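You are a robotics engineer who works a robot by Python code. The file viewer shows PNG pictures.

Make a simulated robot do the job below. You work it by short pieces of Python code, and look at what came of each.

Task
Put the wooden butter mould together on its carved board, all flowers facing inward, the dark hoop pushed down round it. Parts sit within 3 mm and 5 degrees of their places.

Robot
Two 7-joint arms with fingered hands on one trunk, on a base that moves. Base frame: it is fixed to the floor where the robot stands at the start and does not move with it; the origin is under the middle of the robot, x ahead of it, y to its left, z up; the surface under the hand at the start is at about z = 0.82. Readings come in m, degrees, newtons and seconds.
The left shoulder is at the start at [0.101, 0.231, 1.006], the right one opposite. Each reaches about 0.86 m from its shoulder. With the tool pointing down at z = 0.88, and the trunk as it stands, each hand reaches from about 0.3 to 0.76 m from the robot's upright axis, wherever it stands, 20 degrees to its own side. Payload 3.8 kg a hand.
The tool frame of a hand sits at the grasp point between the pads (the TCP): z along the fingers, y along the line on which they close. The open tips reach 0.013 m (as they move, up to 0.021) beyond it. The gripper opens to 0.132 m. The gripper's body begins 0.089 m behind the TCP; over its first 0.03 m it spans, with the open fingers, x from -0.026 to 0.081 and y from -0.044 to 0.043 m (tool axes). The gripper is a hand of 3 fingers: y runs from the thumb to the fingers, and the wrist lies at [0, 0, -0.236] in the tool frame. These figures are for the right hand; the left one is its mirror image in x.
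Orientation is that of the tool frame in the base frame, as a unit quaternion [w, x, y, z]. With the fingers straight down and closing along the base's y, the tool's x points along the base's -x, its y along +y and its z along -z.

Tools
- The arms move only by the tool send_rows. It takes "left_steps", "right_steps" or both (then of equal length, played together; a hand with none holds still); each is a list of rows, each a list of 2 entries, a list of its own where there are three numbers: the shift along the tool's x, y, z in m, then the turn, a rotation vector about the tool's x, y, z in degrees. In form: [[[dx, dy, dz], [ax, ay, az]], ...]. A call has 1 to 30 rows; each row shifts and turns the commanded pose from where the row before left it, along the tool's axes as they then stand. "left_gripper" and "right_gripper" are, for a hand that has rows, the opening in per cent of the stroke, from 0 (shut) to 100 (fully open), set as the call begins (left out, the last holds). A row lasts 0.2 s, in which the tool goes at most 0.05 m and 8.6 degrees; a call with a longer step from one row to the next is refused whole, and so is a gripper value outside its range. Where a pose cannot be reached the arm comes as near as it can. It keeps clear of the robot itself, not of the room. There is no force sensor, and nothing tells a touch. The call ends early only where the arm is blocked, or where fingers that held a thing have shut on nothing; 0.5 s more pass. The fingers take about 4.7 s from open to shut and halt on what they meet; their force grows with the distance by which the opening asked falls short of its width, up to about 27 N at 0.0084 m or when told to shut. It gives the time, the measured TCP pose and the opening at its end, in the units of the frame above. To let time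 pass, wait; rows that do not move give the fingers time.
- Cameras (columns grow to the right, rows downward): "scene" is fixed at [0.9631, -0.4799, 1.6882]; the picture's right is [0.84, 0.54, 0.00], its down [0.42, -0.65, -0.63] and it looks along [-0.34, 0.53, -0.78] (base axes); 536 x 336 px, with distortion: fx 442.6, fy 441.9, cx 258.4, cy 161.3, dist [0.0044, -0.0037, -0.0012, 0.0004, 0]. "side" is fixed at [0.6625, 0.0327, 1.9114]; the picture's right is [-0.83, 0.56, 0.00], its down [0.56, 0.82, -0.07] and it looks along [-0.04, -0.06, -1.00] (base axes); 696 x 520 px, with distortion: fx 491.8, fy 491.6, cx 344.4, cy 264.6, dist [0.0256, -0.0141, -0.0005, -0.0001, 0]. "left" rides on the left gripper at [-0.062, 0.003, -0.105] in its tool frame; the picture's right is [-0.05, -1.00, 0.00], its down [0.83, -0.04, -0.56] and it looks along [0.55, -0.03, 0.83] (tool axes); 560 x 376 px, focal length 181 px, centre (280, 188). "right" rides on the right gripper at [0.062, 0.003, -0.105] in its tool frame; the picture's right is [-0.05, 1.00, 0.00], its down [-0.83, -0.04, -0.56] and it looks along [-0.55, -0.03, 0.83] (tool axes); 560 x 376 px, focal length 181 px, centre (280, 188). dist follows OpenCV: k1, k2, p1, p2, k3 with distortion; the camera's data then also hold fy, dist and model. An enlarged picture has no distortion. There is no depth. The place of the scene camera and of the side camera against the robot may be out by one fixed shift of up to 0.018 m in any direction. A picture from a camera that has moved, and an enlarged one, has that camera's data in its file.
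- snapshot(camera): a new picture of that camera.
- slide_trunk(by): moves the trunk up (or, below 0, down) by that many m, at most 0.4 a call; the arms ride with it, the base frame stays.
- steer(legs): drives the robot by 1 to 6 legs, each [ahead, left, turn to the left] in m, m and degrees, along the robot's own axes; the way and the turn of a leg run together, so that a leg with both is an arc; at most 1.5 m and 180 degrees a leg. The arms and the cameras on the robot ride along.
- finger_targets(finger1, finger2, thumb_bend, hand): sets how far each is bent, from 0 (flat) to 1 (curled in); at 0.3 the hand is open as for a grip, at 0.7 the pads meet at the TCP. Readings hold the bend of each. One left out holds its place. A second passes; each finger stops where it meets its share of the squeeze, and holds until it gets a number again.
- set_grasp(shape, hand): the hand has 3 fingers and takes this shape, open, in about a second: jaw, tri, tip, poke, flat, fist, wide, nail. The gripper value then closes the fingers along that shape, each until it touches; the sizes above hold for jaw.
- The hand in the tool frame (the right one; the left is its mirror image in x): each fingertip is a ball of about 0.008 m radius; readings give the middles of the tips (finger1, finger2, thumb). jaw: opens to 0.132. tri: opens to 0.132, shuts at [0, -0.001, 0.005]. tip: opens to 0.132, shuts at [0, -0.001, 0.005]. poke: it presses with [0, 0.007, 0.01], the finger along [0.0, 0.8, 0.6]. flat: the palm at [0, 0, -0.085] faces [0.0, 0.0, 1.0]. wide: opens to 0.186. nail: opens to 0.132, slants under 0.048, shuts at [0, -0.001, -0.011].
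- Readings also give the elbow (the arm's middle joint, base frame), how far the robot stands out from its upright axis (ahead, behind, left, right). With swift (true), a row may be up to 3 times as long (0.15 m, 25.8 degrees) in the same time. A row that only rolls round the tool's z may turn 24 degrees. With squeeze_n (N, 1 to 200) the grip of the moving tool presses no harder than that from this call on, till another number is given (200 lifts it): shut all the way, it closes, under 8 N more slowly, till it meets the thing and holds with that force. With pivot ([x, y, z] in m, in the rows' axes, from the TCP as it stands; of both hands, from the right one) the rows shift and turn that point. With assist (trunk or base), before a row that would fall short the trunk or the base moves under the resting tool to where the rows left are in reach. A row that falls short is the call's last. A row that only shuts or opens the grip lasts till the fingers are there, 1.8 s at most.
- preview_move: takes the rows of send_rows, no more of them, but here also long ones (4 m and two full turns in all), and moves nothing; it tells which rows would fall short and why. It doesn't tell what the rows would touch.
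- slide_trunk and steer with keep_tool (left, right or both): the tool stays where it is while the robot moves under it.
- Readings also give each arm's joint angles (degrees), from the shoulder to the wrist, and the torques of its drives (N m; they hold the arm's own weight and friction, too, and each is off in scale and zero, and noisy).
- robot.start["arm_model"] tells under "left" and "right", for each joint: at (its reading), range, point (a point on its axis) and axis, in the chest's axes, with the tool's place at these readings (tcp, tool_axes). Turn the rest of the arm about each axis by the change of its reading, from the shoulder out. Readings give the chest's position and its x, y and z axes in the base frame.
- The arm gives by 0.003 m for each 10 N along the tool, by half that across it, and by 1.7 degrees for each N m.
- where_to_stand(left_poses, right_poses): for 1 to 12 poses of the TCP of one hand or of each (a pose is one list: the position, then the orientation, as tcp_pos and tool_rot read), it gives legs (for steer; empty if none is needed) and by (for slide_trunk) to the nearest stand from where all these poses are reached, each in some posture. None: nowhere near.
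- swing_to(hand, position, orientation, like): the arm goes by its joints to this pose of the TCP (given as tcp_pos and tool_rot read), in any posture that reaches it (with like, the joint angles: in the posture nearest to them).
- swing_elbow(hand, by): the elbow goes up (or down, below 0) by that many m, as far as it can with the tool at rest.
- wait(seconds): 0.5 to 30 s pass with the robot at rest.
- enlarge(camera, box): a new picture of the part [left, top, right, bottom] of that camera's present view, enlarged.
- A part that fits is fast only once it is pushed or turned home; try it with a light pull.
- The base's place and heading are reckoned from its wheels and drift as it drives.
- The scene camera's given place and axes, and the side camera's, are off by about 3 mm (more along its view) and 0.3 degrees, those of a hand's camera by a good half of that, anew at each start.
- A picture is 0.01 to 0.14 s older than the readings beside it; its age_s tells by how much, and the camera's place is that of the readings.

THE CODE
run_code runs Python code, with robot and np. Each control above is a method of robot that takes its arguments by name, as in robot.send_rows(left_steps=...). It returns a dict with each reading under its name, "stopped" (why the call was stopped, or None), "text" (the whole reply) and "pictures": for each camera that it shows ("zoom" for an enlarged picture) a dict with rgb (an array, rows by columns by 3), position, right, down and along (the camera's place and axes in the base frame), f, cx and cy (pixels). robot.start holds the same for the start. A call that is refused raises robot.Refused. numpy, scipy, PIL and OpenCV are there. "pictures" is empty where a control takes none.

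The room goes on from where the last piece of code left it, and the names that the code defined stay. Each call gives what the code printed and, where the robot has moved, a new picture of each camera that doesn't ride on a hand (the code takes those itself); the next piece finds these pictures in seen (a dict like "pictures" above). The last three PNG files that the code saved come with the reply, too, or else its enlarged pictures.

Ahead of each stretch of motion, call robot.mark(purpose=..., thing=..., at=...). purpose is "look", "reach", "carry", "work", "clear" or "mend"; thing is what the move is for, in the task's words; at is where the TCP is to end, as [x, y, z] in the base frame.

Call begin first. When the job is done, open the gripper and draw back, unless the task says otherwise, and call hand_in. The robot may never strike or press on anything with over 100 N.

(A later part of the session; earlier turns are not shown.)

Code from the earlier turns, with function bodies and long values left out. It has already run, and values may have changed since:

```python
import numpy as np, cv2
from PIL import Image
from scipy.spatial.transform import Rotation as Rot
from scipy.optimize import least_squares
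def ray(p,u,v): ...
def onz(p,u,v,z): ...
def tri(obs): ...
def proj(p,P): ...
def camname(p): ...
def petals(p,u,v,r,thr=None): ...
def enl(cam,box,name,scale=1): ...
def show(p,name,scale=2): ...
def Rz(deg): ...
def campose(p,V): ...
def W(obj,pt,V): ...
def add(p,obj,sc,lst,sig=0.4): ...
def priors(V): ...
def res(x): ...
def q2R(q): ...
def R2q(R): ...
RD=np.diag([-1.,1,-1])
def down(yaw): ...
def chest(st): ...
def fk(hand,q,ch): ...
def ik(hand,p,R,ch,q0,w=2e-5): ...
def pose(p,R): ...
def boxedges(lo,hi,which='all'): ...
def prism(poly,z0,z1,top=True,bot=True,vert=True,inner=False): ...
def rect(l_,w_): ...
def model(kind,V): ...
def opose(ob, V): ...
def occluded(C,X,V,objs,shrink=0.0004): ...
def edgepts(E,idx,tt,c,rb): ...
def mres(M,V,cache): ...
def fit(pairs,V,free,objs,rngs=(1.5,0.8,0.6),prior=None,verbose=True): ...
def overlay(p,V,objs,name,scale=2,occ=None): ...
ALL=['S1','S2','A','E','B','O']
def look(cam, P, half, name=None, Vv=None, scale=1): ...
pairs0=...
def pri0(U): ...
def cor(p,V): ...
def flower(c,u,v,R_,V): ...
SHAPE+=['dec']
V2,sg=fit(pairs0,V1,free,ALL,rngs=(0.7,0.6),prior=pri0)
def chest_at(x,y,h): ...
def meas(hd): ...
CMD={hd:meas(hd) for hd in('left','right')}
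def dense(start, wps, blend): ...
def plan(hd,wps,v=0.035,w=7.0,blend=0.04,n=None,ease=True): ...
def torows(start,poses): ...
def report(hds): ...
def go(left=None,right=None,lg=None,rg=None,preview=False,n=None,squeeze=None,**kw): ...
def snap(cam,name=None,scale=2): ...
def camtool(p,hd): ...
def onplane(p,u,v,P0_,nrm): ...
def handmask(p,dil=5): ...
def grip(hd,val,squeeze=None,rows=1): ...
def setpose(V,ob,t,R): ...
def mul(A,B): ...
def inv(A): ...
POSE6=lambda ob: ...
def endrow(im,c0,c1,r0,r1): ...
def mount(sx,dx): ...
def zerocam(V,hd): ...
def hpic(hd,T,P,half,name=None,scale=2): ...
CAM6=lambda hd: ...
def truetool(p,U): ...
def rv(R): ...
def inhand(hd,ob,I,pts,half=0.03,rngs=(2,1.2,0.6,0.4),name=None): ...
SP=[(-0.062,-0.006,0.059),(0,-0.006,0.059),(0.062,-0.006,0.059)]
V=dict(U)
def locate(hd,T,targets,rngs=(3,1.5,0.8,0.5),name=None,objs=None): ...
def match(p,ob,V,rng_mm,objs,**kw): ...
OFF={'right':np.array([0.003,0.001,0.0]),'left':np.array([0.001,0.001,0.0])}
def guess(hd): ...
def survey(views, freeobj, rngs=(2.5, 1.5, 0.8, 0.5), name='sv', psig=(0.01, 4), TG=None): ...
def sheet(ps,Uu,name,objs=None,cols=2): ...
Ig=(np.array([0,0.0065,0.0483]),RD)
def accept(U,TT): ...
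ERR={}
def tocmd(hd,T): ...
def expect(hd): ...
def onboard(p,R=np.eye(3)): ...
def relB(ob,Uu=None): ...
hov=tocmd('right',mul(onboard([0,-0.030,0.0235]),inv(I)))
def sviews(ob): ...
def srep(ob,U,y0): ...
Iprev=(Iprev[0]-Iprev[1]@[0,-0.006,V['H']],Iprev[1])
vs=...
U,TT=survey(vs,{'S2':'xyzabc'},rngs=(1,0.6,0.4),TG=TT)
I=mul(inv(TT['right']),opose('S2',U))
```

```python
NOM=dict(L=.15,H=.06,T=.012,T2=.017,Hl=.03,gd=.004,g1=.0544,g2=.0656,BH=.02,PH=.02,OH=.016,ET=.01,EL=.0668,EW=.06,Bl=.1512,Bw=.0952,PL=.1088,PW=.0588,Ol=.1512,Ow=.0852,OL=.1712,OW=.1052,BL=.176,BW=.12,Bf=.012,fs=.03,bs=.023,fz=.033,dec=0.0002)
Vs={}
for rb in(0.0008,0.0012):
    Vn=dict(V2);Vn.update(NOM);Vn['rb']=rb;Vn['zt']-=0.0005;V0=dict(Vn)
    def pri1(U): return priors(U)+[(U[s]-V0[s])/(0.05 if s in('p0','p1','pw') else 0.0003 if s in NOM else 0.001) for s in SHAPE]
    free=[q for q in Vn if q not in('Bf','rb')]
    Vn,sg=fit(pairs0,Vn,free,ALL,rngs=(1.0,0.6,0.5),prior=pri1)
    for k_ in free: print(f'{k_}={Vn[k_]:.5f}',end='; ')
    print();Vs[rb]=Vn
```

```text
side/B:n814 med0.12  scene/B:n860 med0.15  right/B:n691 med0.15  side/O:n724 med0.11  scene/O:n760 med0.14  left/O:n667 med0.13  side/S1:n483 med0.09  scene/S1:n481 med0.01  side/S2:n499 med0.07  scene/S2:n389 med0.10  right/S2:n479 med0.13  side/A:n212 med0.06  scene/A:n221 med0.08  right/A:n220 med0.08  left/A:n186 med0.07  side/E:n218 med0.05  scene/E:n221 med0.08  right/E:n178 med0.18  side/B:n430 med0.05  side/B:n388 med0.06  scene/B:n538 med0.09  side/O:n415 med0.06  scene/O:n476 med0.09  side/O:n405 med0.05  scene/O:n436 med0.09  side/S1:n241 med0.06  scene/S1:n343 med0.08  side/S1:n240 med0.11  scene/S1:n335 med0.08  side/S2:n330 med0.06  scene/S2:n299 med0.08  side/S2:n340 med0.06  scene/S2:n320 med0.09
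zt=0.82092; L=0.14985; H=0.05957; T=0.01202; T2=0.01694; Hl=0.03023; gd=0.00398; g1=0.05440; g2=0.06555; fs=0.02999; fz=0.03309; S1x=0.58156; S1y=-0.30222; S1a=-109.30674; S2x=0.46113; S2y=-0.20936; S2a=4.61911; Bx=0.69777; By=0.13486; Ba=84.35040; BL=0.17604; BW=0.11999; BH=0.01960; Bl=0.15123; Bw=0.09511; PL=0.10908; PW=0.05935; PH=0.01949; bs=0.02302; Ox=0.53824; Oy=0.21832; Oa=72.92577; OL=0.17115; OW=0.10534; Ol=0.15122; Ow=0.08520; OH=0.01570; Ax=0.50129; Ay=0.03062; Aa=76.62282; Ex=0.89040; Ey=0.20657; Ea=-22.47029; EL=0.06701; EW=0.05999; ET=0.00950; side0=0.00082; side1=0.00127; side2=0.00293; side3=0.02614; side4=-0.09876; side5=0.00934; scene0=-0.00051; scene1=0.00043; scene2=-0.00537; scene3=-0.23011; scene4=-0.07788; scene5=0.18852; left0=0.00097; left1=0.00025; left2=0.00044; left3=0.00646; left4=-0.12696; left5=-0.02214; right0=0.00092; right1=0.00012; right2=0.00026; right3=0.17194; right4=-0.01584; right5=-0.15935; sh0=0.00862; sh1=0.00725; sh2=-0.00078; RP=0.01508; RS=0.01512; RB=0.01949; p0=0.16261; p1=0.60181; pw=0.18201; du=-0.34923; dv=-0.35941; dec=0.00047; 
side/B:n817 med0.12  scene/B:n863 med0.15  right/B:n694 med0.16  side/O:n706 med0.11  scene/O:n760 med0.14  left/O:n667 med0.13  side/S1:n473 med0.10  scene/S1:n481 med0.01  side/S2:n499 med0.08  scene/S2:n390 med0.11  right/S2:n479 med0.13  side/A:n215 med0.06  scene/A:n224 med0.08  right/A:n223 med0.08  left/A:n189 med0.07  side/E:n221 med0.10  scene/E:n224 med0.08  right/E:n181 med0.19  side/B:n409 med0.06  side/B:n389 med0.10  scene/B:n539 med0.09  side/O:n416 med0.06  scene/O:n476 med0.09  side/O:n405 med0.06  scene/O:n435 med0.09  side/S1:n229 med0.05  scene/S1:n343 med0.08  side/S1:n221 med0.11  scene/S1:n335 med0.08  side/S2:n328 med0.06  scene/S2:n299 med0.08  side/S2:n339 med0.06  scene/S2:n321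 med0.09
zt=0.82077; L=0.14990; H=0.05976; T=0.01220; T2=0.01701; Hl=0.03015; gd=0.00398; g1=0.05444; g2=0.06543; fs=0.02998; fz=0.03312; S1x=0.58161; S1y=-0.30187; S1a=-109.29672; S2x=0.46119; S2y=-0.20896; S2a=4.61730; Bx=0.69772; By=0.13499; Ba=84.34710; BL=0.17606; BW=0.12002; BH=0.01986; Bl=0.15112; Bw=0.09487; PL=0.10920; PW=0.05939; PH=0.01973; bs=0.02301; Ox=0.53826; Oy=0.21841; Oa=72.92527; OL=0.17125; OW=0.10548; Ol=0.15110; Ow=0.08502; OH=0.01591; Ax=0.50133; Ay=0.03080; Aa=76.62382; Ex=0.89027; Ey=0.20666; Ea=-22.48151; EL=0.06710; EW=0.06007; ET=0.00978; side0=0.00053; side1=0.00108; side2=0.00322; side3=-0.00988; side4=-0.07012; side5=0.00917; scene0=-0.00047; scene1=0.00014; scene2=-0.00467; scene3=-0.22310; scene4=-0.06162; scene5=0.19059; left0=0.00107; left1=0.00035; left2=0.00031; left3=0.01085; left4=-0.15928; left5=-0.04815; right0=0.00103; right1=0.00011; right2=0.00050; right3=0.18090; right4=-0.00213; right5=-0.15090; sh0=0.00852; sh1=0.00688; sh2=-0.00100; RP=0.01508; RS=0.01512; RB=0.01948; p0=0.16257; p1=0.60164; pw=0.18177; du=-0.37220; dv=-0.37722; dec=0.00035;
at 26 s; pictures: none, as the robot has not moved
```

```python
keep={q:U[q] for q in POSE6('S2')};keep['S2z']+=U['zt']-Vs[0.0008]['zt']
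V=dict(Vs[0.0008]);V.update(keep);zerocam(V,'left');zerocam(V,'right');zt=V['zt']
_match1=match
def match(p,ob,V,rng_mm,objs,**kw):
    M=_match1(p,ob,V,rng_mm,objs,**kw)
    if M is None or not len(M['idx']): return M
    cnt=np.bincount(M['idx'])[M['idx']]
    M['w']=M['w']*0.15/np.hypot(0.1,0.35*M['mmpp'])*np.sqrt(np.minimum(1,(4+0.1*cnt)/cnt))
    return M
def fit(pairs,V,free,objs,rngs=(1.5,0.8,0.6),prior=None,verbose=True):
    V=dict(V)
    for nme in free: V.setdefault(nme,0.)
    for rg in rngs:
        Ms=[match(p,ob,V,rg,objs) for p,ob in pairs];Ms=[M for M in Ms if M is not None and len(M['idx'])]
        store={};mm=np.concatenate([M['mmpp'] for M in Ms]);ww=np.concatenate([M['w'] for M in Ms])/mm;cc=np.maximum(rg*0.45,0.5*mm)
        def rr(x):
            U=dict(V);U.update(zip(free,x));key=tuple(U[s] for s in SHAPE)
            if key not in store:
                if len(store)>80: store.clear()
                store[key]={}
            r=np.concatenate([mres(M,U,store[key]) for M in Ms])*mm/cc
            r=np.sign(r)*np.sqrt(np.log1p(r*r))*cc*ww*0.6
            return np.r_[r,prior(U) if prior else []]
        s=least_squares(rr,[V[q] for q in free],x_scale='jac',max_nfev=25,ftol=1e-5)
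        V.update(zip(free,s.x))
    if verbose:
        print('  '.join(f"{M['p']['cam']}/{M['ob']}:n{len(M['idx'])} {np.median(np.abs(mres(M,V,{})*M['mmpp'])):.2f}" for M in Ms))
    sg=np.sqrt(np.diag(np.linalg.pinv(s.jac.T@s.jac)))
    return V,dict(zip(free,sg))
V['S2y']+=0.0007
U,TT=survey(vs,{'S2':'xyzabc'},rngs=(1.8,1.2,0.7,0.5),TG=TT)
srep('S2',U,-0.03)
I=mul(inv(TT['right']),opose('S2',U));print('top centre',I[0]+I[1]@[0,-0.006,V['H']],rv(I[1]@RD))
```

```text
scene/S2:n276 0.29  scene/B:n634 0.15  scene/S2:n153 0.18  scene/B:n297 0.19  right/S2:n67 0.16  right/B:n202 0.07  right/S2:n70 0.06  right/B:n25 0.06  right/S2:n209 0.13  right/B:n339 0.01  right/O:n393 0.15  left/S2:n329 0.22  left/B:n684 0.17  left/S2:n143 0.10  left/B:n311 0.18  left/O:n507 0.13
left true [0.7216 0.3874 1.0449] true-CMD [ 0.93  2.55 -1.58] [ 0.08 -0.09 -0.04] true-meas [ 0.63  2.45 -1.48] [ 0.08 -0.09 -0.04]
right true [0.733  0.1323 0.8932] true-CMD [3.24 2.04 0.86] [-0.09 -0.    0.45] true-meas [3.92 0.77 1.22] [-0.06  0.11  0.41]
S2 x=0.7267±0.0001(d+0.0004) y=0.1327±0.0001(d+0.0002) z=0.0248±0.0001(d-0.0015) a=84.3460±0.0298(d-0.1085) b=-0.0912±0.0851(d+0.2117) c=-0.2456±0.0679(d-0.0830)
rel [  0.66 -29.04  24.82] [-0.25  0.07 -0.  ]
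  end [-74.34 -29.04  24.91]
  end [ 75.66 -29.05  24.73]
top centre [ 0.0002  0.001  -0.0121] [ 2.13 -0.1   0.22]
at 26 s; pictures: sv.png
```

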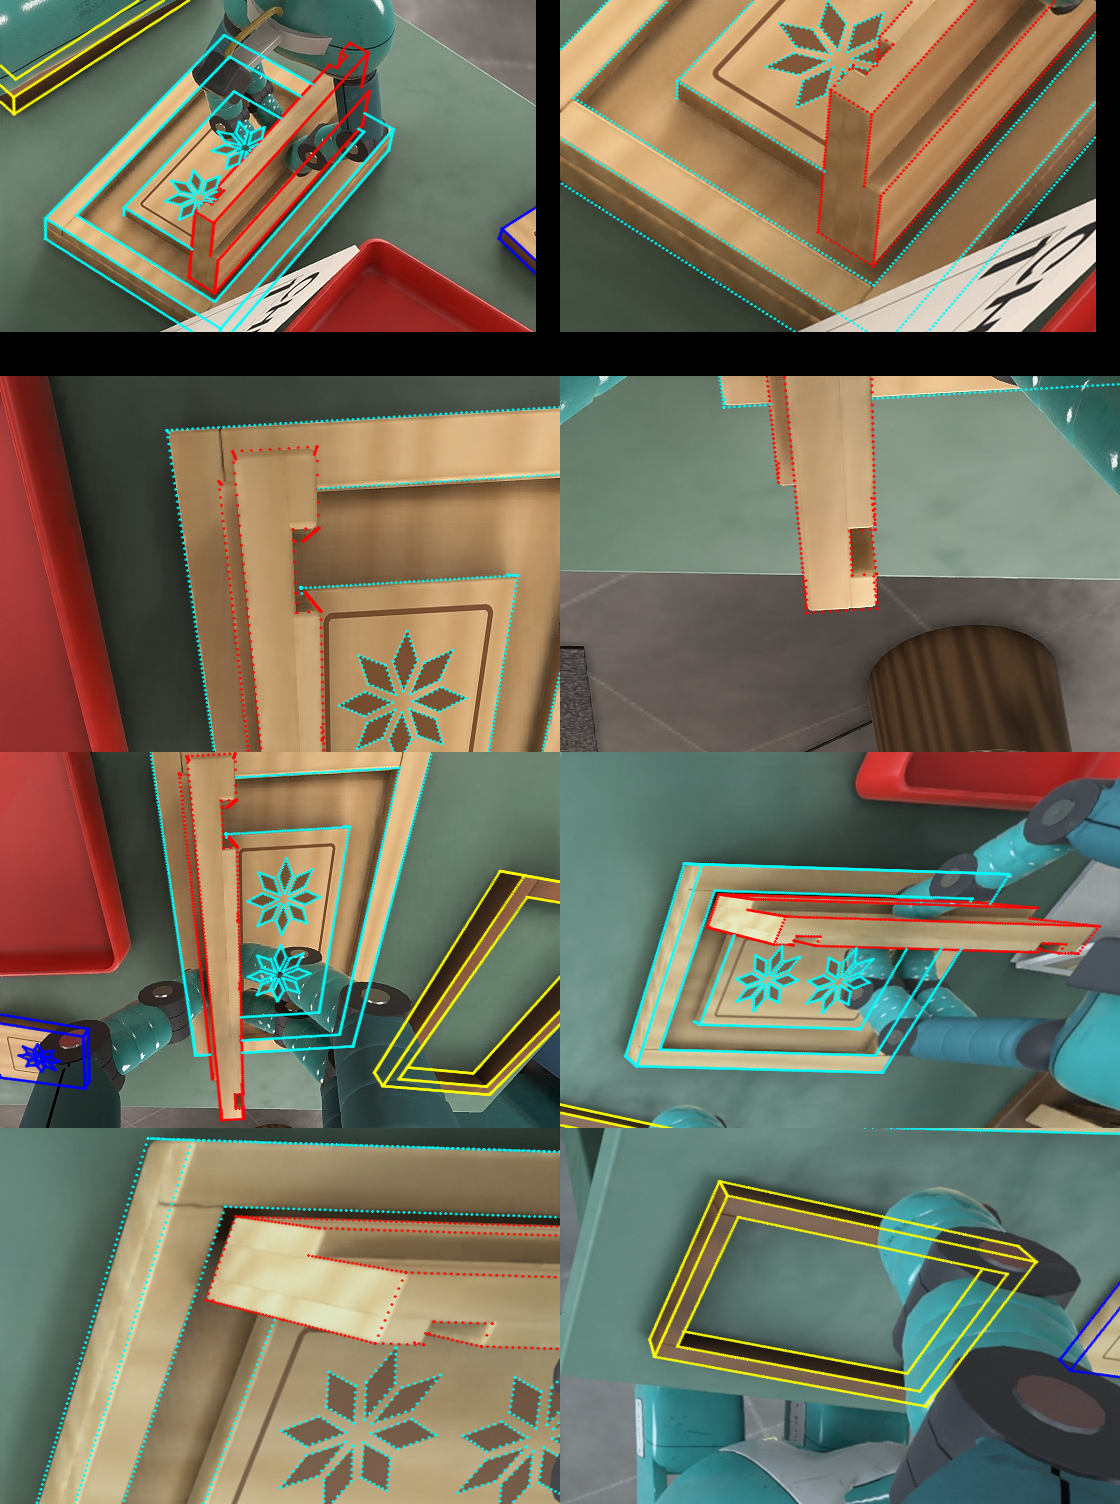

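```python
def cor(p,V):
    pos,Rm=campose(p,V);q=dict(p);s=1+V.get('f_'+p['cam'],0)
    q.update(position=pos,right=Rm[:,0],down=Rm[:,1],along=Rm[:,2],cx=p['cx']+V.get('du',0),cy=p['cy']+V.get('dv',0),f=p['f']*s)
    if 'fy' in p: q['fy']=p['fy']*s
    return q
accept(U,TT)
def grab(views,TG):
    prs=[];ps=[]
    for v in views:
        cam,ob,pt,half=v[:4];t,R=opose(ob,V);P=t+R@np.array(pt)
        p=hpic(cam,TG[cam],P,half) if cam in('left','right') else handmask(look(cam,P,half),2)
        ps.append(p);prs+=[(p,o) for o in(v[4] if len(v)>4 else [ob])]
    return ps,prs
ps,prs=grab(vs+[('left','A',(0,0,0.01),0.06),('right','E',(0,0,0.01),0.06),('right','A',(0,0,0.01),0.06)],TT)
for use in(['left','right','scene'],['left','scene'],['right','scene'],['left','right']):
    hds=[h_ for h_ in use if h_!='scene']
    fr=POSE6('S2')+[q for hd in hds for q in CAM6(hd)]+['f_'+hd for hd in hds]
    U,sg=fit([x for x in prs if x[0]['cam'] in use],V,fr,ALL,rngs=(1.8,1.2,0.7,0.5),verbose=len(use)==3)
    print(use,{q:(round(U[q],4),round(sg[q],4)) for q in fr if q[0]=='f'});srep('S2',U,-0.03)
    if len(use)==3: sheet(ps[5:9],U,'sv')
```

```text
scene/S2:n272 0.24  scene/B:n632 0.14  scene/S2:n152 0.16  scene/B:n296 0.19  right/S2:n71 0.14  right/B:n202 0.10  right/S2:n70 0.06  right/B:n25 0.04  right/S2:n208 0.13  right/B:n339 0.12  right/O:n372 0.07  left/S2:n334 0.14  left/B:n611 0.16  left/S2:n137 0.13  left/B:n243 0.13  left/O:n507 0.13  left/A:n193 0.08  right/E:n116 0.08  right/A:n4 0.10
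['left', 'right', 'scene'] {'f_left': (np.float64(-0.0084), np.float64(0.0015)), 'f_right': (np.float64(-0.001), np.float64(0.0013))}
rel [  0.64 -29.05  24.95] [-0.31  0.05  0.02]
  end [-74.36 -29.08  25.02]
  end [ 75.64 -29.02  24.88]
['left', 'scene'] {'f_left': (np.float64(-0.013), np.float64(0.0017))}
rel [  1.12 -28.98  24.16] [-0.61 -0.12 -0.07]
  end [-73.88 -28.89  24.  ]
  end [ 76.12 -29.08  24.32]
['right', 'scene'] {'f_right': (np.float64(-0.0017), np.float64(0.0016))}
rel [ -0.01 -29.04  25.49] [-0.18  0.1   0.06]
  end [-75.01 -29.12  25.62]
  end [ 74.99 -28.95  25.37]
['left', 'right'] {'f_left': (np.float64(-0.0044), np.float64(0.0014)), 'f_right': (np.float64(-0.0046), np.float64(0.0012))}
rel [  1.28 -29.27  24.31] [-0.38 -0.22  0.09]
  end [-73.72 -29.39  24.03]
  end [ 76.28 -29.16  24.6 ]
at 26 s; pictures: sv.png
```

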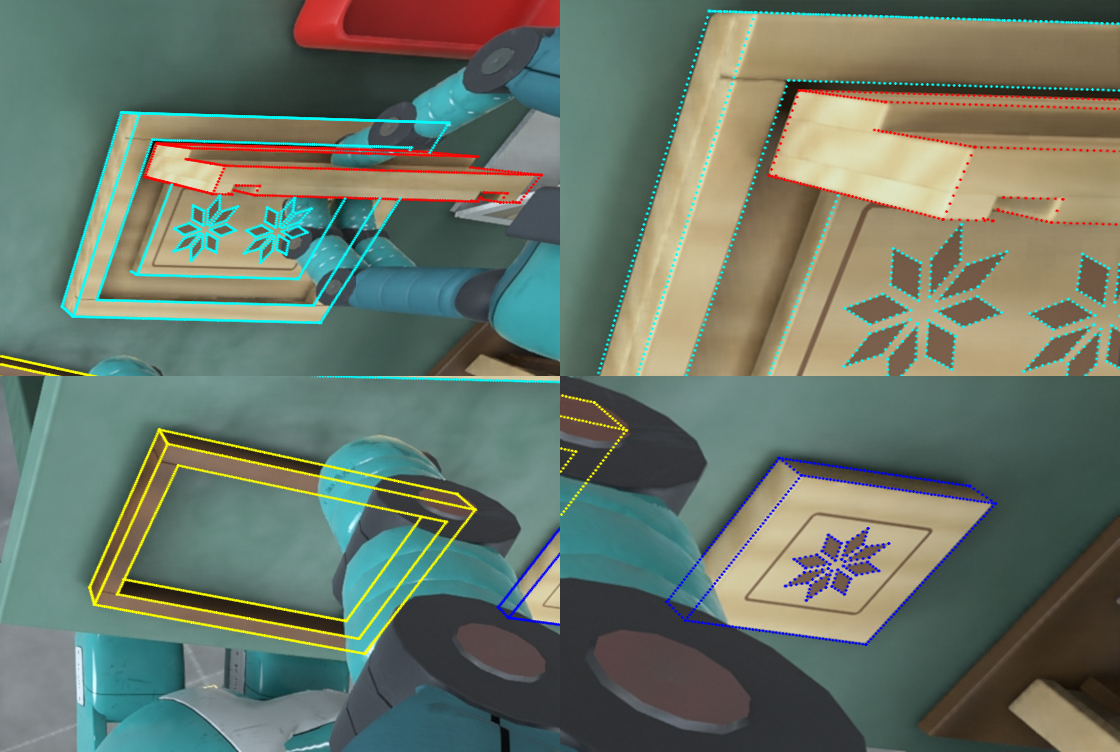

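```python
Pf=mul(opose('B',V),(np.array([0.023,0,0.02]),np.eye(3)))[0]
for hd,Pf in(('left',Pf),('right',mul(opose('B',V),(np.array([-0.023,0,0.02]),np.eye(3)))[0])):
  for half,dx in((0.03,0),(0.04,0.005),(0.06,0.02),(0.1,-0.03),(0.12,0.03)):
    p=hpic(hd,TT[hd],Pf+[dx,dx,0],half);uv=proj(p,Pf)[0];dep=(Pf-p['position'])@p['along']
    P,ar=petals(p,uv[0],uv[1],0.024*p['f']/dep);c_=P.mean(0)
    print(hd,p['f'],p['cx'],p['cy'],(c_+0.37-[p['cx'],p['cy']])/p['f']*181,len(ar))
pa=hpic('left',TT['left'],mul(opose('S2',V),(np.array([0.07,-0.008,0.03]),np.eye(3)))[0],0.035);show(pa,'pa',2)
pb=hpic('left',TT['left'],mul(opose('S2',V),(np.array([-0.06,-0.008,0.05]),np.eye(3)))[0],0.035);overlay(pb,V,ALL,'pb',2)
pc=hpic('right',TT['right'],mul(opose('S2',V),(np.array([-0.066,-0.008,0.06]),np.eye(3)))[0],0.016);show(pc,'pc',2)
```

```text
left 1790.8 -1125.1 890.5 [142.1804 -71.0519] 8
left 1361.0 -772.8 744.5 [142.1901 -71.0586] 8
left 883.8 -371.9 595.7 [142.1965 -71.0568] 8
left 576.7 -210.7 360.1 [142.1744 -71.0897] 8
left 436.2 -32.1 404.9 [142.2111 -71.1336] 8
right 932.2 86.8 540.8 [ 37.572  -68.8511] 8
right 716.3 153.3 431.4 [ 37.5667 -68.855 ] 8
right 511.7 233.4 308.2 [ 37.5131 -68.8869] 8
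right 328.8 141.0 341.5 [ 37.5295 -68.8975] 8
right 265.8 269.7 232.1 [ 37.5244 -68.9413] 8
at 26 s; pictures: pa.png, pb.png, pc.png
```

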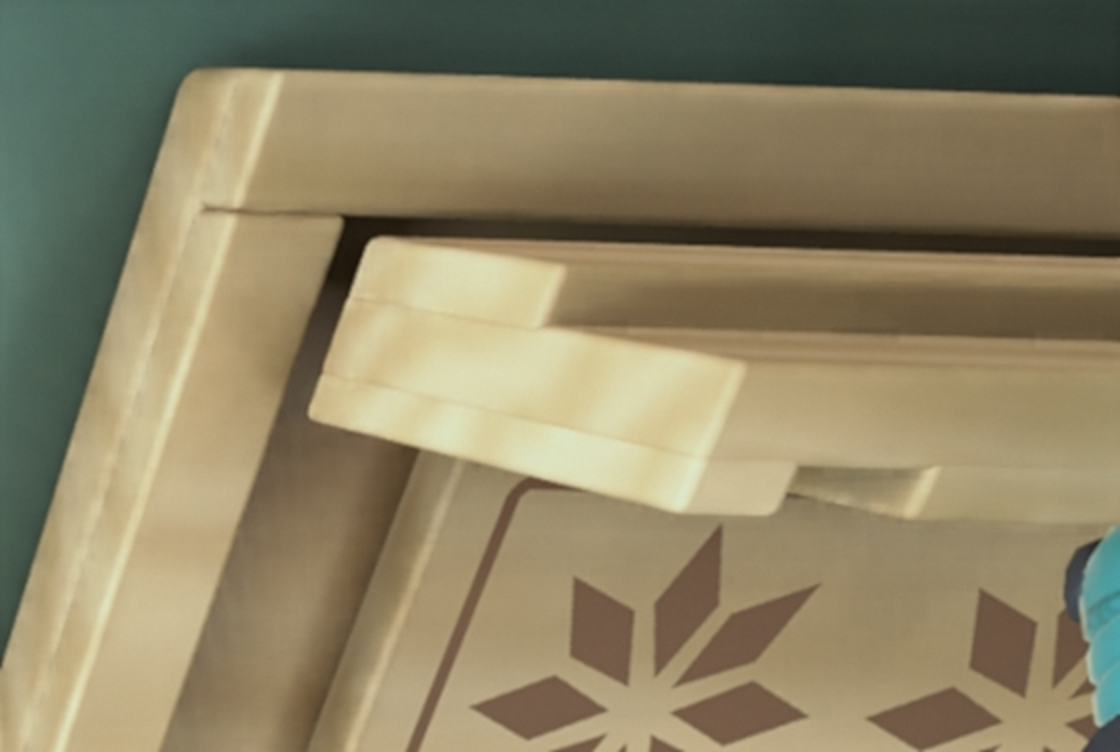

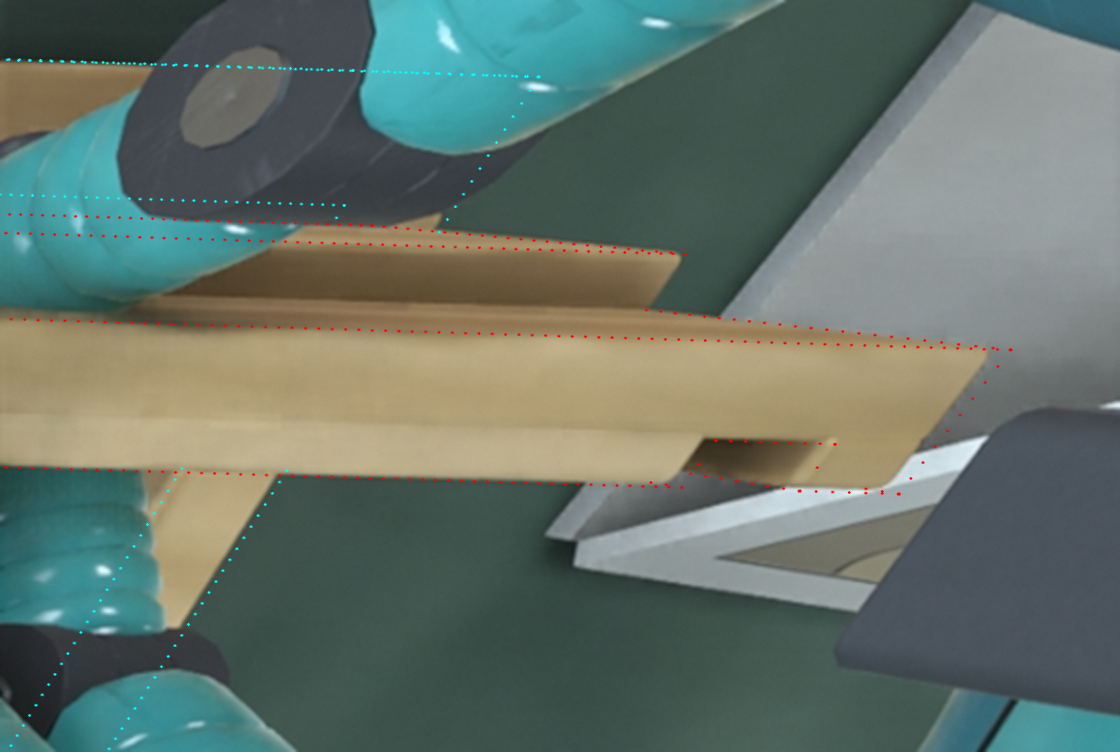

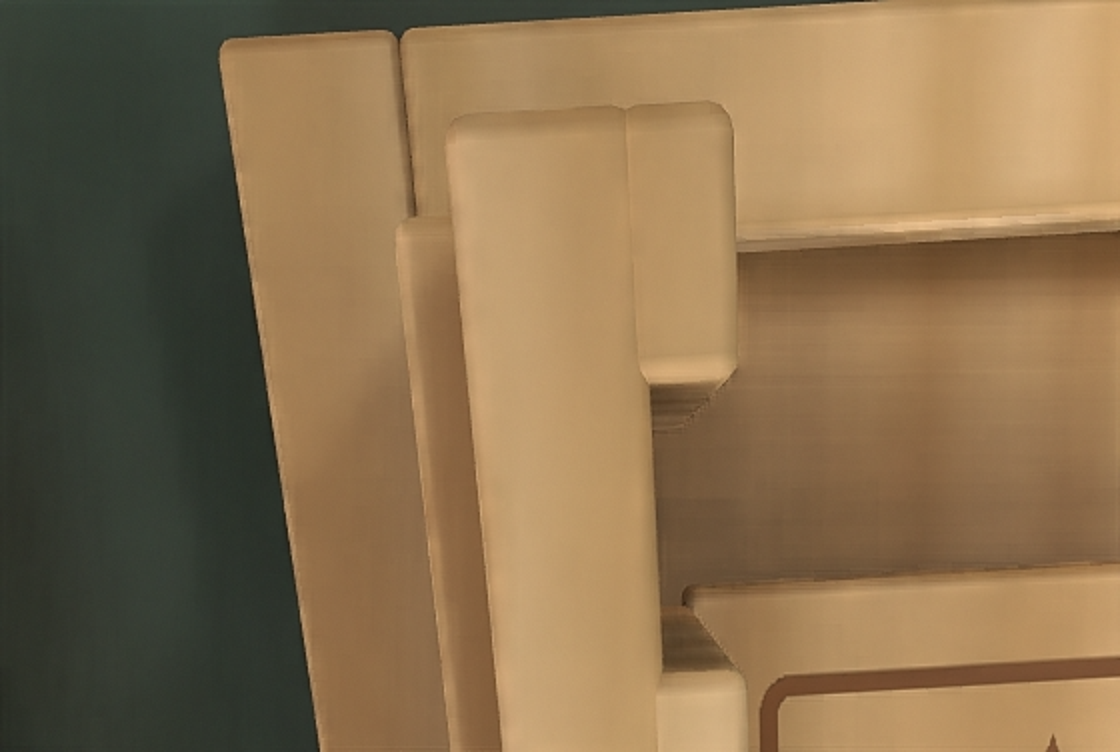

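```python
def nudge(hd,dB,rotB=(0,0,0),ob=None,about=None,v=0.004,**kw):
    # shift (mm, board axes) and turn (deg, board axes) about the held part's origin
    RB=opose('B',V)[1];d=RB@np.array(dB)/1000;Rr=Rot.from_rotvec(RB@np.radians(rotB)).as_matrix()
    p,R=CMD[hd];c=(about if about is not None else opose(ob,V)[0])-ERR[hd][0] if ob else p
    r=go(**{hd:[(c+Rr@(p-c)+d,Rr@R)]},v=v,**kw)
    if ob:
        t,Ro=opose(ob,V);cw=c+ERR[hd][0];setpose(V,ob,cw+Rr@(t-cw)+d,Rr@Ro)
    return r
def track(hd,ob,I,views,rngs=(1.5,0.8,0.5),name=None):
    # the part is taken as fixed in the hand: locate the hand on still parts
    U,TT=survey(views,{},rngs=rngs,name=name,TG={hd:expect(hd)})
    accept(U,TT);setpose(V,ob,*mul(TT[hd],I));return TT
t,R=relB('S2');t=np.array([0.0009,-0.0291,0.0246]);setpose(V,'S2',*onboard(t,Rot.from_rotvec(np.radians([-0.3,-0.05,0.03])).as_matrix()))
I=mul(inv(TT['right']),opose('S2',V))
nudge('right',(-0.9,-0.95,-2.5),(0.3,0.05,-0.03),'S2')
bv=[('right','B',(-0.055,-0.0,0.02),0.06),('right','B',(0,0,0.02),0.11,['B','O']),('right','E',(0,0,0.01),0.06)]
T2=track('right','S2',I,bv);srep('S2',V,-0.03)
pc=hpic('right',T2['right'],mul(opose('S2',V),(np.array([-0.066,-0.008,0.06]),np.eye(3)))[0],0.016);overlay(pc,V,ALL,'pc',2)
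```

```text
right t 26.5 pos [0.7308 0.1285 0.8894] err mm [-0.0971 -0.7568 -0.4289] rot err [-0.31 -0.07  0.24] w 0.0087
   q [137.2, 25.3, -76.4, 63.7, 104.5, -98.1, -112.0] elbow [0.5763, -0.1212, 1.0845] tq [17.91, 6.49, 5.28, -0.3, 0.22, 0.11, -0.08]
   tips [[0.0121, 0.0119, 0.005], [-0.0123, 0.0119, 0.0044], [-0.0003, -0.0128, 0.0042]] chest [0.2461, 0.1029, 0.9926]
right/B:n321 0.05  right/B:n342 0.12  right/O:n397 0.02  right/E:n116 0.08
right true [0.7346 0.1307 0.8901] true-CMD [3.69 1.49 0.23] [-0.25 -0.03  0.53] true-meas [3.79 2.24 0.66] [0.06 0.04 0.3 ]
rel [ -0.66 -30.6   21.47] [-0.05  0.16  0.09]
  end [-75.65 -30.72  21.68]
  end [ 74.34 -30.49  21.25]
at 27 s; pictures: scene, side, pc.png
```

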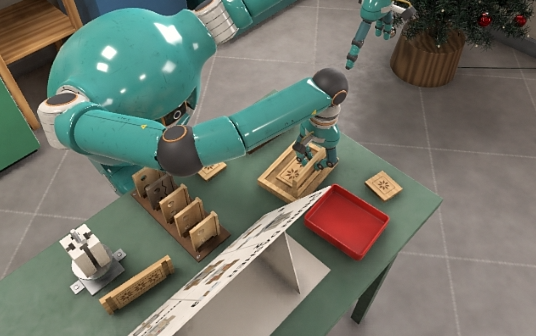

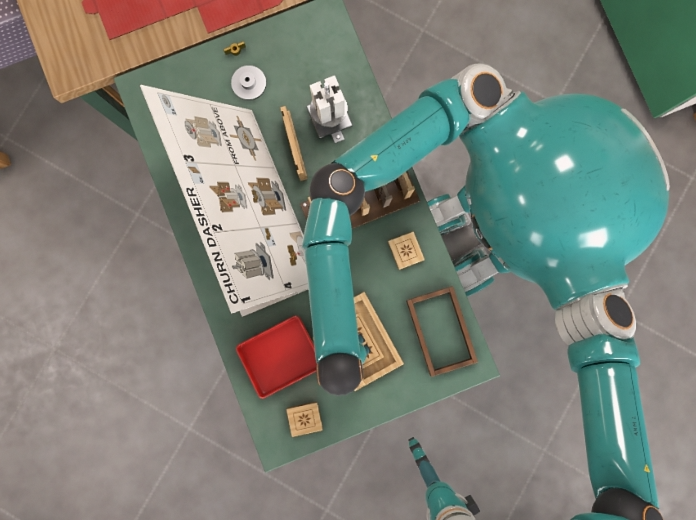

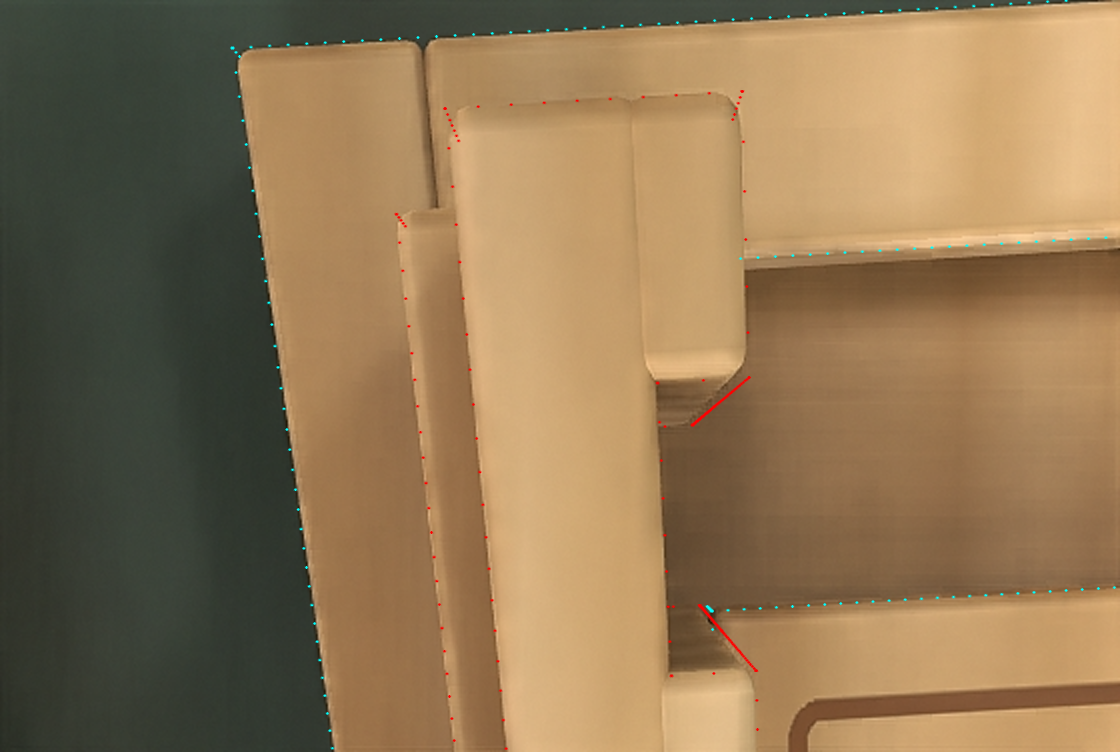

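```python
nudge('right',(0.6,0.55,-0.8),(0.0,-0.1,-0.06),'S2')
T2=track('right','S2',I,bv);srep('S2',V,-0.03)
t,R=relB('S2')
if abs(t[0])<0.00035 and abs(t[1]+0.03)<0.00035:
    nudge('right',(-t[0]*700,(-0.03-t[1])*700,-5),(0,0,0),'S2',v=0.003)
    T2=track('right','S2',I,bv);srep('S2',V,-0.03)
pc=hpic('right',T2['right'],mul(opose('S2',V),(np.array([-0.066,-0.008,0.06]),np.eye(3)))[0],0.016)
pd=hpic('right',T2['right'],mul(opose('S2',V),(np.array([0.066,-0.008,0.06]),np.eye(3)))[0],0.03)
sheet([pc,pd],V,'sv')
```

```text
right t 27.0 pos [0.7295 0.1294 0.8884] err mm [-0.9001 -0.4185 -0.6292] rot err [-0.41 -0.06  0.14] w 0.0087
   q [137.1, 25.2, -76.4, 63.8, 104.4, -97.9, -111.8] elbow [0.5782, -0.118, 1.0838] tq [18.06, 5.78, 5.15, -0.15, 0.18, 0.19, 0.04]
   tips [[0.0121, 0.0119, 0.005], [-0.0123, 0.0119, 0.0044], [-0.0003, -0.0128, 0.0042]] chest [0.246, 0.103, 0.9926]
right/B:n325 0.06  right/B:n343 0.12  right/O:n398 0.01  right/E:n114 0.08
right true [0.7343 0.1311 0.889 ] true-CMD [ 3.86  1.28 -0.01] [-0.36 -0.04  0.56] true-meas [4.76 1.7  0.62] [0.05 0.02 0.42]
rel [ -0.34 -30.26  20.43] [-0.07  0.17  0.05]
  end [-75.34 -30.32  20.66]
  end [ 74.66 -30.19  20.21]
right t 28.1 pos [0.7298 0.1289 0.8828] err mm [-0.444  -1.1705 -1.2292] rot err [-0.41 -0.06  0.14] w 0.0087
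   q [136.6, 25.4, -76.5, 64.5, 104.1, -97.5, -111.4] elbow [0.5784, -0.1176, 1.0769] tq [17.96, 5.61, 5.25, -0.59, 0.24, 0.15, -0.06]
   tips [[0.0121, 0.0119, 0.005], [-0.0123, 0.0119, 0.0044], [-0.0003, -0.0128, 0.0042]] chest [0.2461, 0.1029, 0.9926]
right/B:n327 0.06  right/B:n337 0.11  right/O:n395 0.01  right/E:n119 0.09
right true [0.7336 0.1309 0.8837] true-CMD [ 3.34  0.81 -0.31] [-0.36 -0.05  0.54] true-meas [3.79 1.98 0.91] [0.05 0.01 0.41]
rel [ -0.62 -29.61  15.12] [-0.07  0.17  0.04]
  end [-75.62 -29.66  15.35]
  end [ 74.38 -29.56  14.9 ]
at 28 s; pictures: scene, side, sv.png
```

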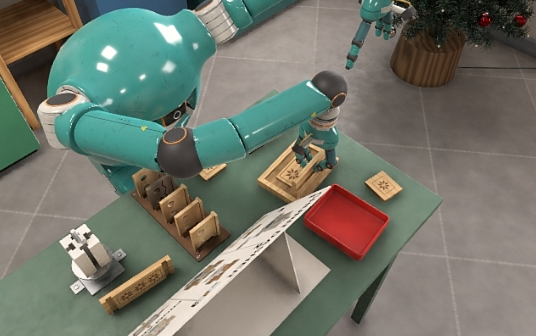

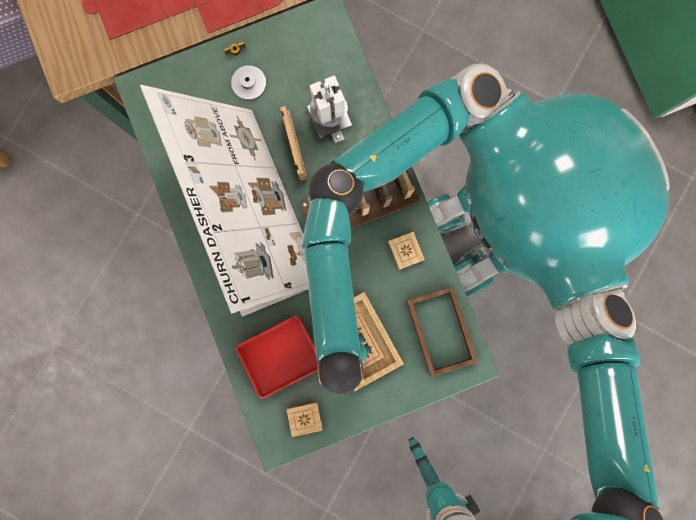

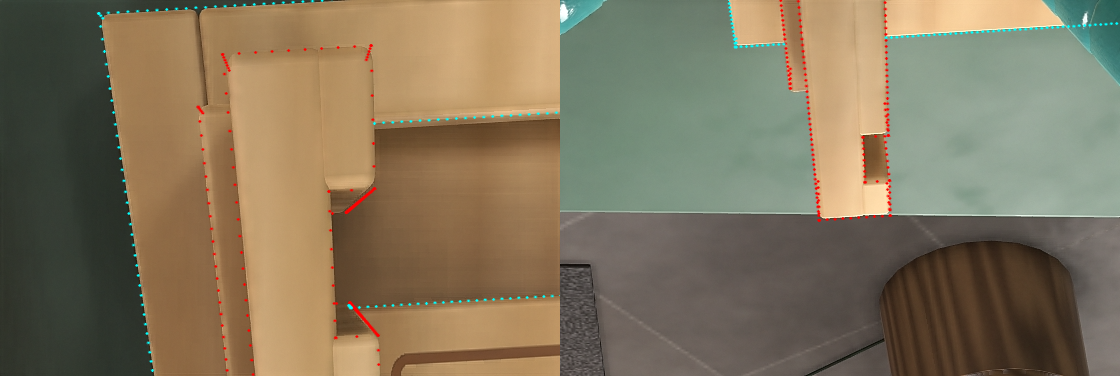

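```python
nudge('right',(0.55,-0.5,-3.8),(0,-0.1,0),'S2',v=0.003)
T2=track('right','S2',I,bv);srep('S2',V,-0.03)
U,TT=survey(vs,{'S2':'xyzabc'},rngs=(1.2,0.7,0.5),TG=T2)
srep('S2',U,-0.03)
```

```text
right t 29.3 pos [0.7308 0.1315 0.8807] err mm [0.0124 1.0142 0.4706] rot err [-0.02  0.08  0.29] w 0.0082
   q [136.2, 25.2, -76.4, 64.2, 104.0, -97.3, -111.7] elbow [0.574, -0.1176, 1.0785] tq [17.71, 6.1, 5.46, -0.45, 0.34, 0.28, -0.07]
   tips [[0.0121, 0.0119, 0.005], [-0.0123, 0.0119, 0.0044], [-0.0003, -0.0128, 0.0042]] chest [0.2459, 0.103, 0.9927]
right/B:n331 0.06  right/B:n343 0.12  right/O:n385 0.02  right/E:n114 0.08
right true [0.7347 0.1319 0.8807] true-CMD [3.88 1.37 0.43] [-0.45 -0.03  0.58] true-meas [ 3.87  0.35 -0.04] [-0.43 -0.11  0.29]
rel [  0.46 -30.58  12.07] [-0.06  0.16  0.07]
  end [-74.54 -30.67  12.28]
  end [ 75.46 -30.48  11.86]
scene/S2:n208 0.13  scene/B:n605 0.14  scene/S2:n97 0.12  scene/B:n283 0.20  right/S2:n70 0.09  right/B:n183 0.05  right/S2:n71 0.10  right/B:n40 0.04  right/S2:n214 0.15  right/B:n353 0.11  right/O:n388 0.01  left/S2:n316 0.13  left/B:n695 0.16  left/S2:n123 0.09  left/B:n238 0.19  left/O:n507 0.12
left true [0.7219 0.3881 1.0443] true-CMD [ 1.23  3.3  -2.21] [-0.11  0.05  0.  ] true-meas [ 1.13  3.2  -2.21] [-0.11  0.05  0.  ]
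right true [0.7347 0.1319 0.8806] true-CMD [3.87 1.42 0.38] [-0.47  0.    0.59] true-meas [ 3.86  0.41 -0.09] [-0.46 -0.08  0.31]
S2 x=0.7281±0.0001(d-0.0001) y=0.1325±0.0001(d+0.0002) z=0.0124±0.0001(d+0.0003) a=84.3459±0.0278(d-0.0741) b=0.2095±0.0873(d+0.3750) c=0.3000±0.0724(d+0.3426)
rel [  0.65 -30.41  12.39] [ 0.32 -0.18 -0.  ]
  end [-74.35 -30.41  12.16]
  end [ 75.65 -30.42  12.62]
at 29 s; pictures: scene, side, sv.png
```

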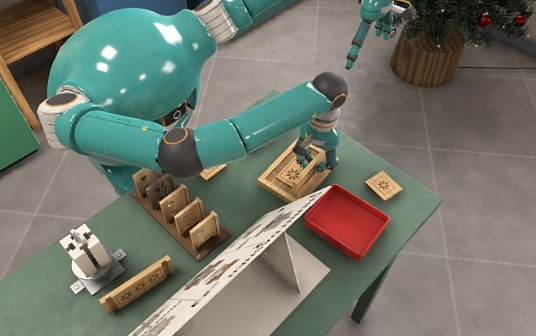

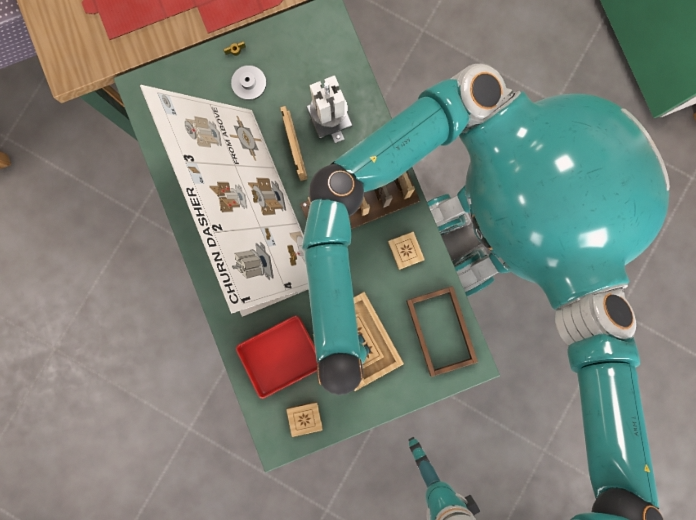

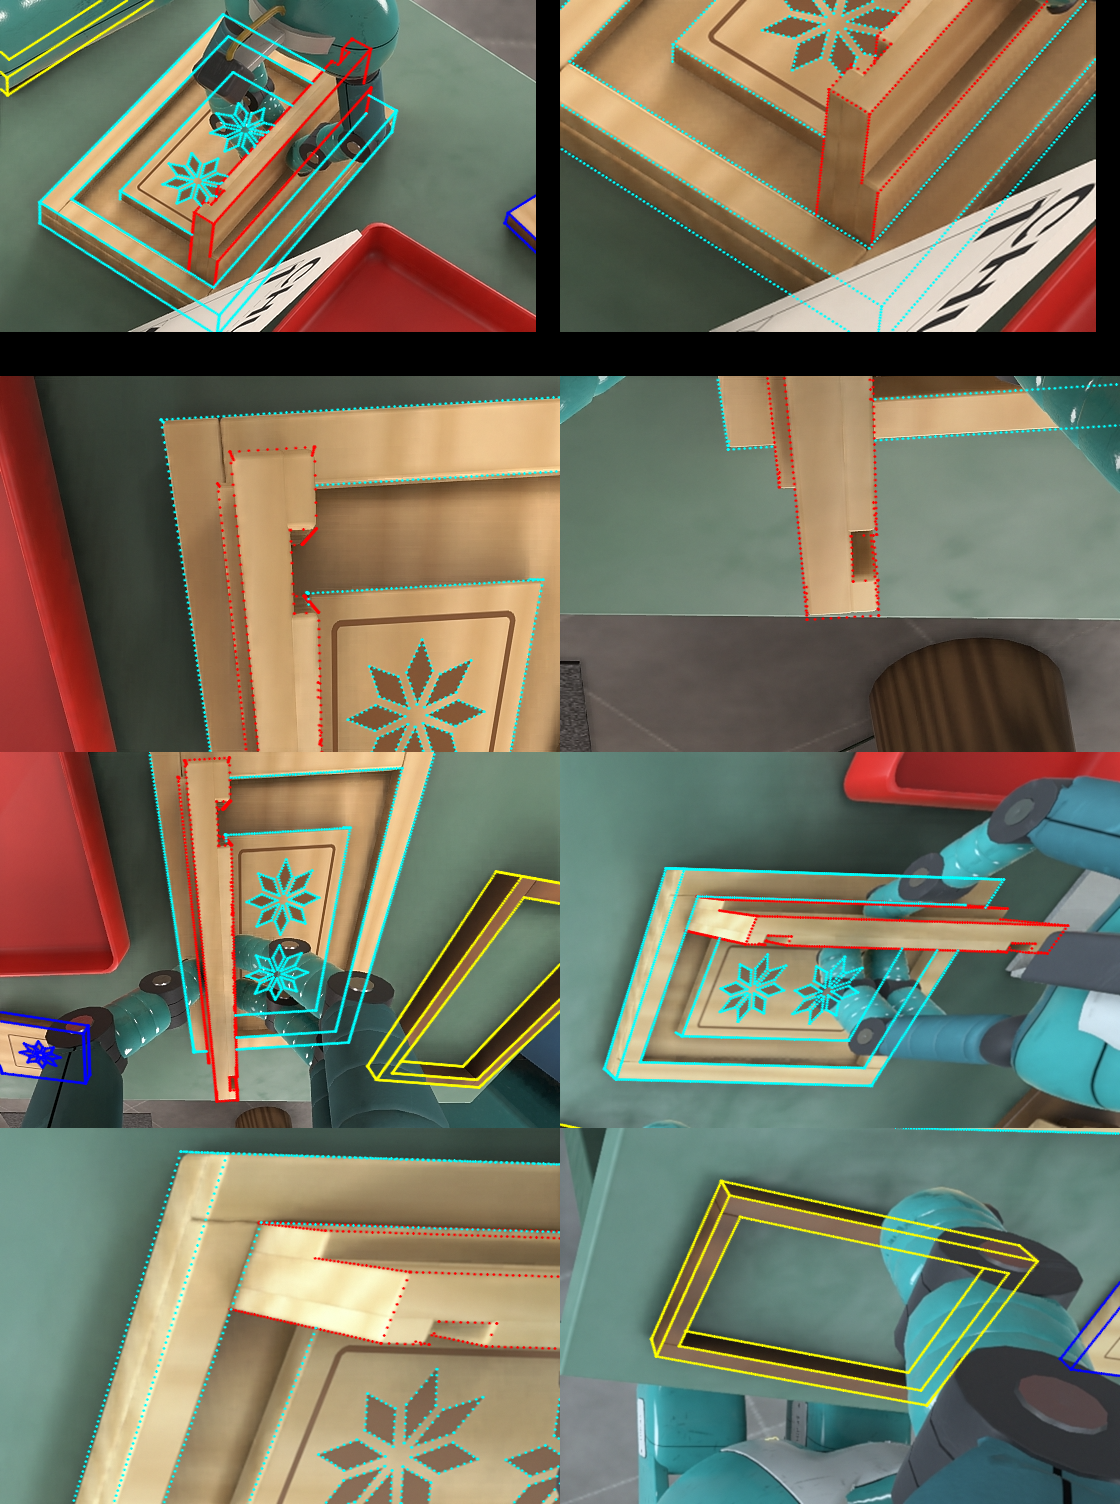

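```python
accept(U,TT)
nudge('right',(-0.4,0.3,-0.5),(0,0,0),'S2',v=0.003)
T2=track('right','S2',I,bv);srep('S2',V,-0.03)
robot.mark(purpose='clear',thing='long side of the butter mould',at=[float(x) for x in CMD['right'][0]+[0,0,0.05]])
grip('right',19)
V['S2z']=0.0118;V['S2b']=V['S2c']=0
U,TT=survey(vs,{'S2':'xyza'},rngs=(1.2,0.7,0.5),TG=T2)
srep('S2',U,-0.03);accept(U,TT)
gS1=(W('S1',[0,-0.006,0.048],V),down(V['S1a']+180));print(gS1)
```

```text
right t 29.6 pos [0.7308 0.1315 0.8806] err mm [0.3504 1.3827 0.8706] rot err [-0.02  0.08  0.29] w 0.0082
   q [136.1, 25.3, -76.3, 64.2, 104.0, -97.2, -111.8] elbow [0.575, -0.1184, 1.0796] tq [16.9, 5.92, 4.89, 0.23, 0.11, 0.28, 0.01]
   tips [[0.0121, 0.0119, 0.005], [-0.0123, 0.0119, 0.0044], [-0.0003, -0.0128, 0.0042]] chest [0.2459, 0.1029, 0.9927]
right/B:n332 0.07  right/B:n341 0.11  right/O:n405 0.01  right/E:n124 0.08
right true [0.7347 0.1319 0.8808] true-CMD [4.28 1.73 1.04] [-0.    0.24  0.58] true-meas [3.93 0.35 0.17] [0.01 0.15 0.29]
rel [  0.81 -30.38  12.21] [ 0.25 -0.26  0.07]
  end [-74.19 -30.48  11.87]
  end [ 75.81 -30.28  12.55]
right t 30.8 pos [0.7302 0.1296 0.8783] err mm [-0.2496 -0.5173 -1.4294] rot err [-0.02  0.08  0.29] w 0.0242
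   q [136.0, 25.3, -76.4, 64.3, 104.0, -97.1, -111.7] elbow [0.5788, -0.1178, 1.0768] tq [17.91, 6.36, 5.32, -0.1, 0.25, 0.07, -0.01]
   tips [[0.0122, 0.0197, 0.0046], [-0.0116, 0.0197, 0.0051], [-0.0004, -0.0206, 0.0039]] chest [0.246, 0.1029, 0.9926]
scene/S2:n225 0.14  scene/B:n580 0.14  scene/S2:n99 0.13  scene/B:n278 0.20  right/S2:n66 0.07  right/B:n180 0.07  right/S2:n74 0.07  right/B:n51 0.07  right/S2:n230 0.14  right/B:n363 0.10  right/O:n348 0.13  left/S2:n361 0.15  left/B:n706 0.16  left/S2:n129 0.10  left/B:n231 0.19  left/O:n507 0.12
left true [0.7218 0.3882 1.0444] true-CMD [ 1.12  3.38 -2.11] [-0.1   0.02  0.03] true-meas [ 0.92  3.28 -2.11] [-0.1   0.02  0.03]
right true [0.7345 0.1318 0.8789] true-CMD [ 4.06  1.71 -0.87] [-0.03  0.26  0.6 ] true-meas [4.31 2.23 0.56] [-0.02  0.17  0.31]
S2 x=0.7282±0.0000(d+0.0002) y=0.1325±0.0001(d-0.0002) z=0.0120±0.0001(d+0.0002) a=84.3384±0.0271(d-0.0866)
rel [  0.63 -30.56  12.04] [ 0.    0.   -0.01]
  end [-74.37 -30.54  12.04]
  end [ 75.63 -30.57  12.04]
(array([ 0.5759, -0.3002,  0.8689]), array([[-0.3306, -0.9438,  0.    ],
       [-0.9438,  0.3306,  0.    ],
       [ 0.    ,  0.    , -1.    ]]))
at 31 s; pictures: scene, side, sv.png
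```

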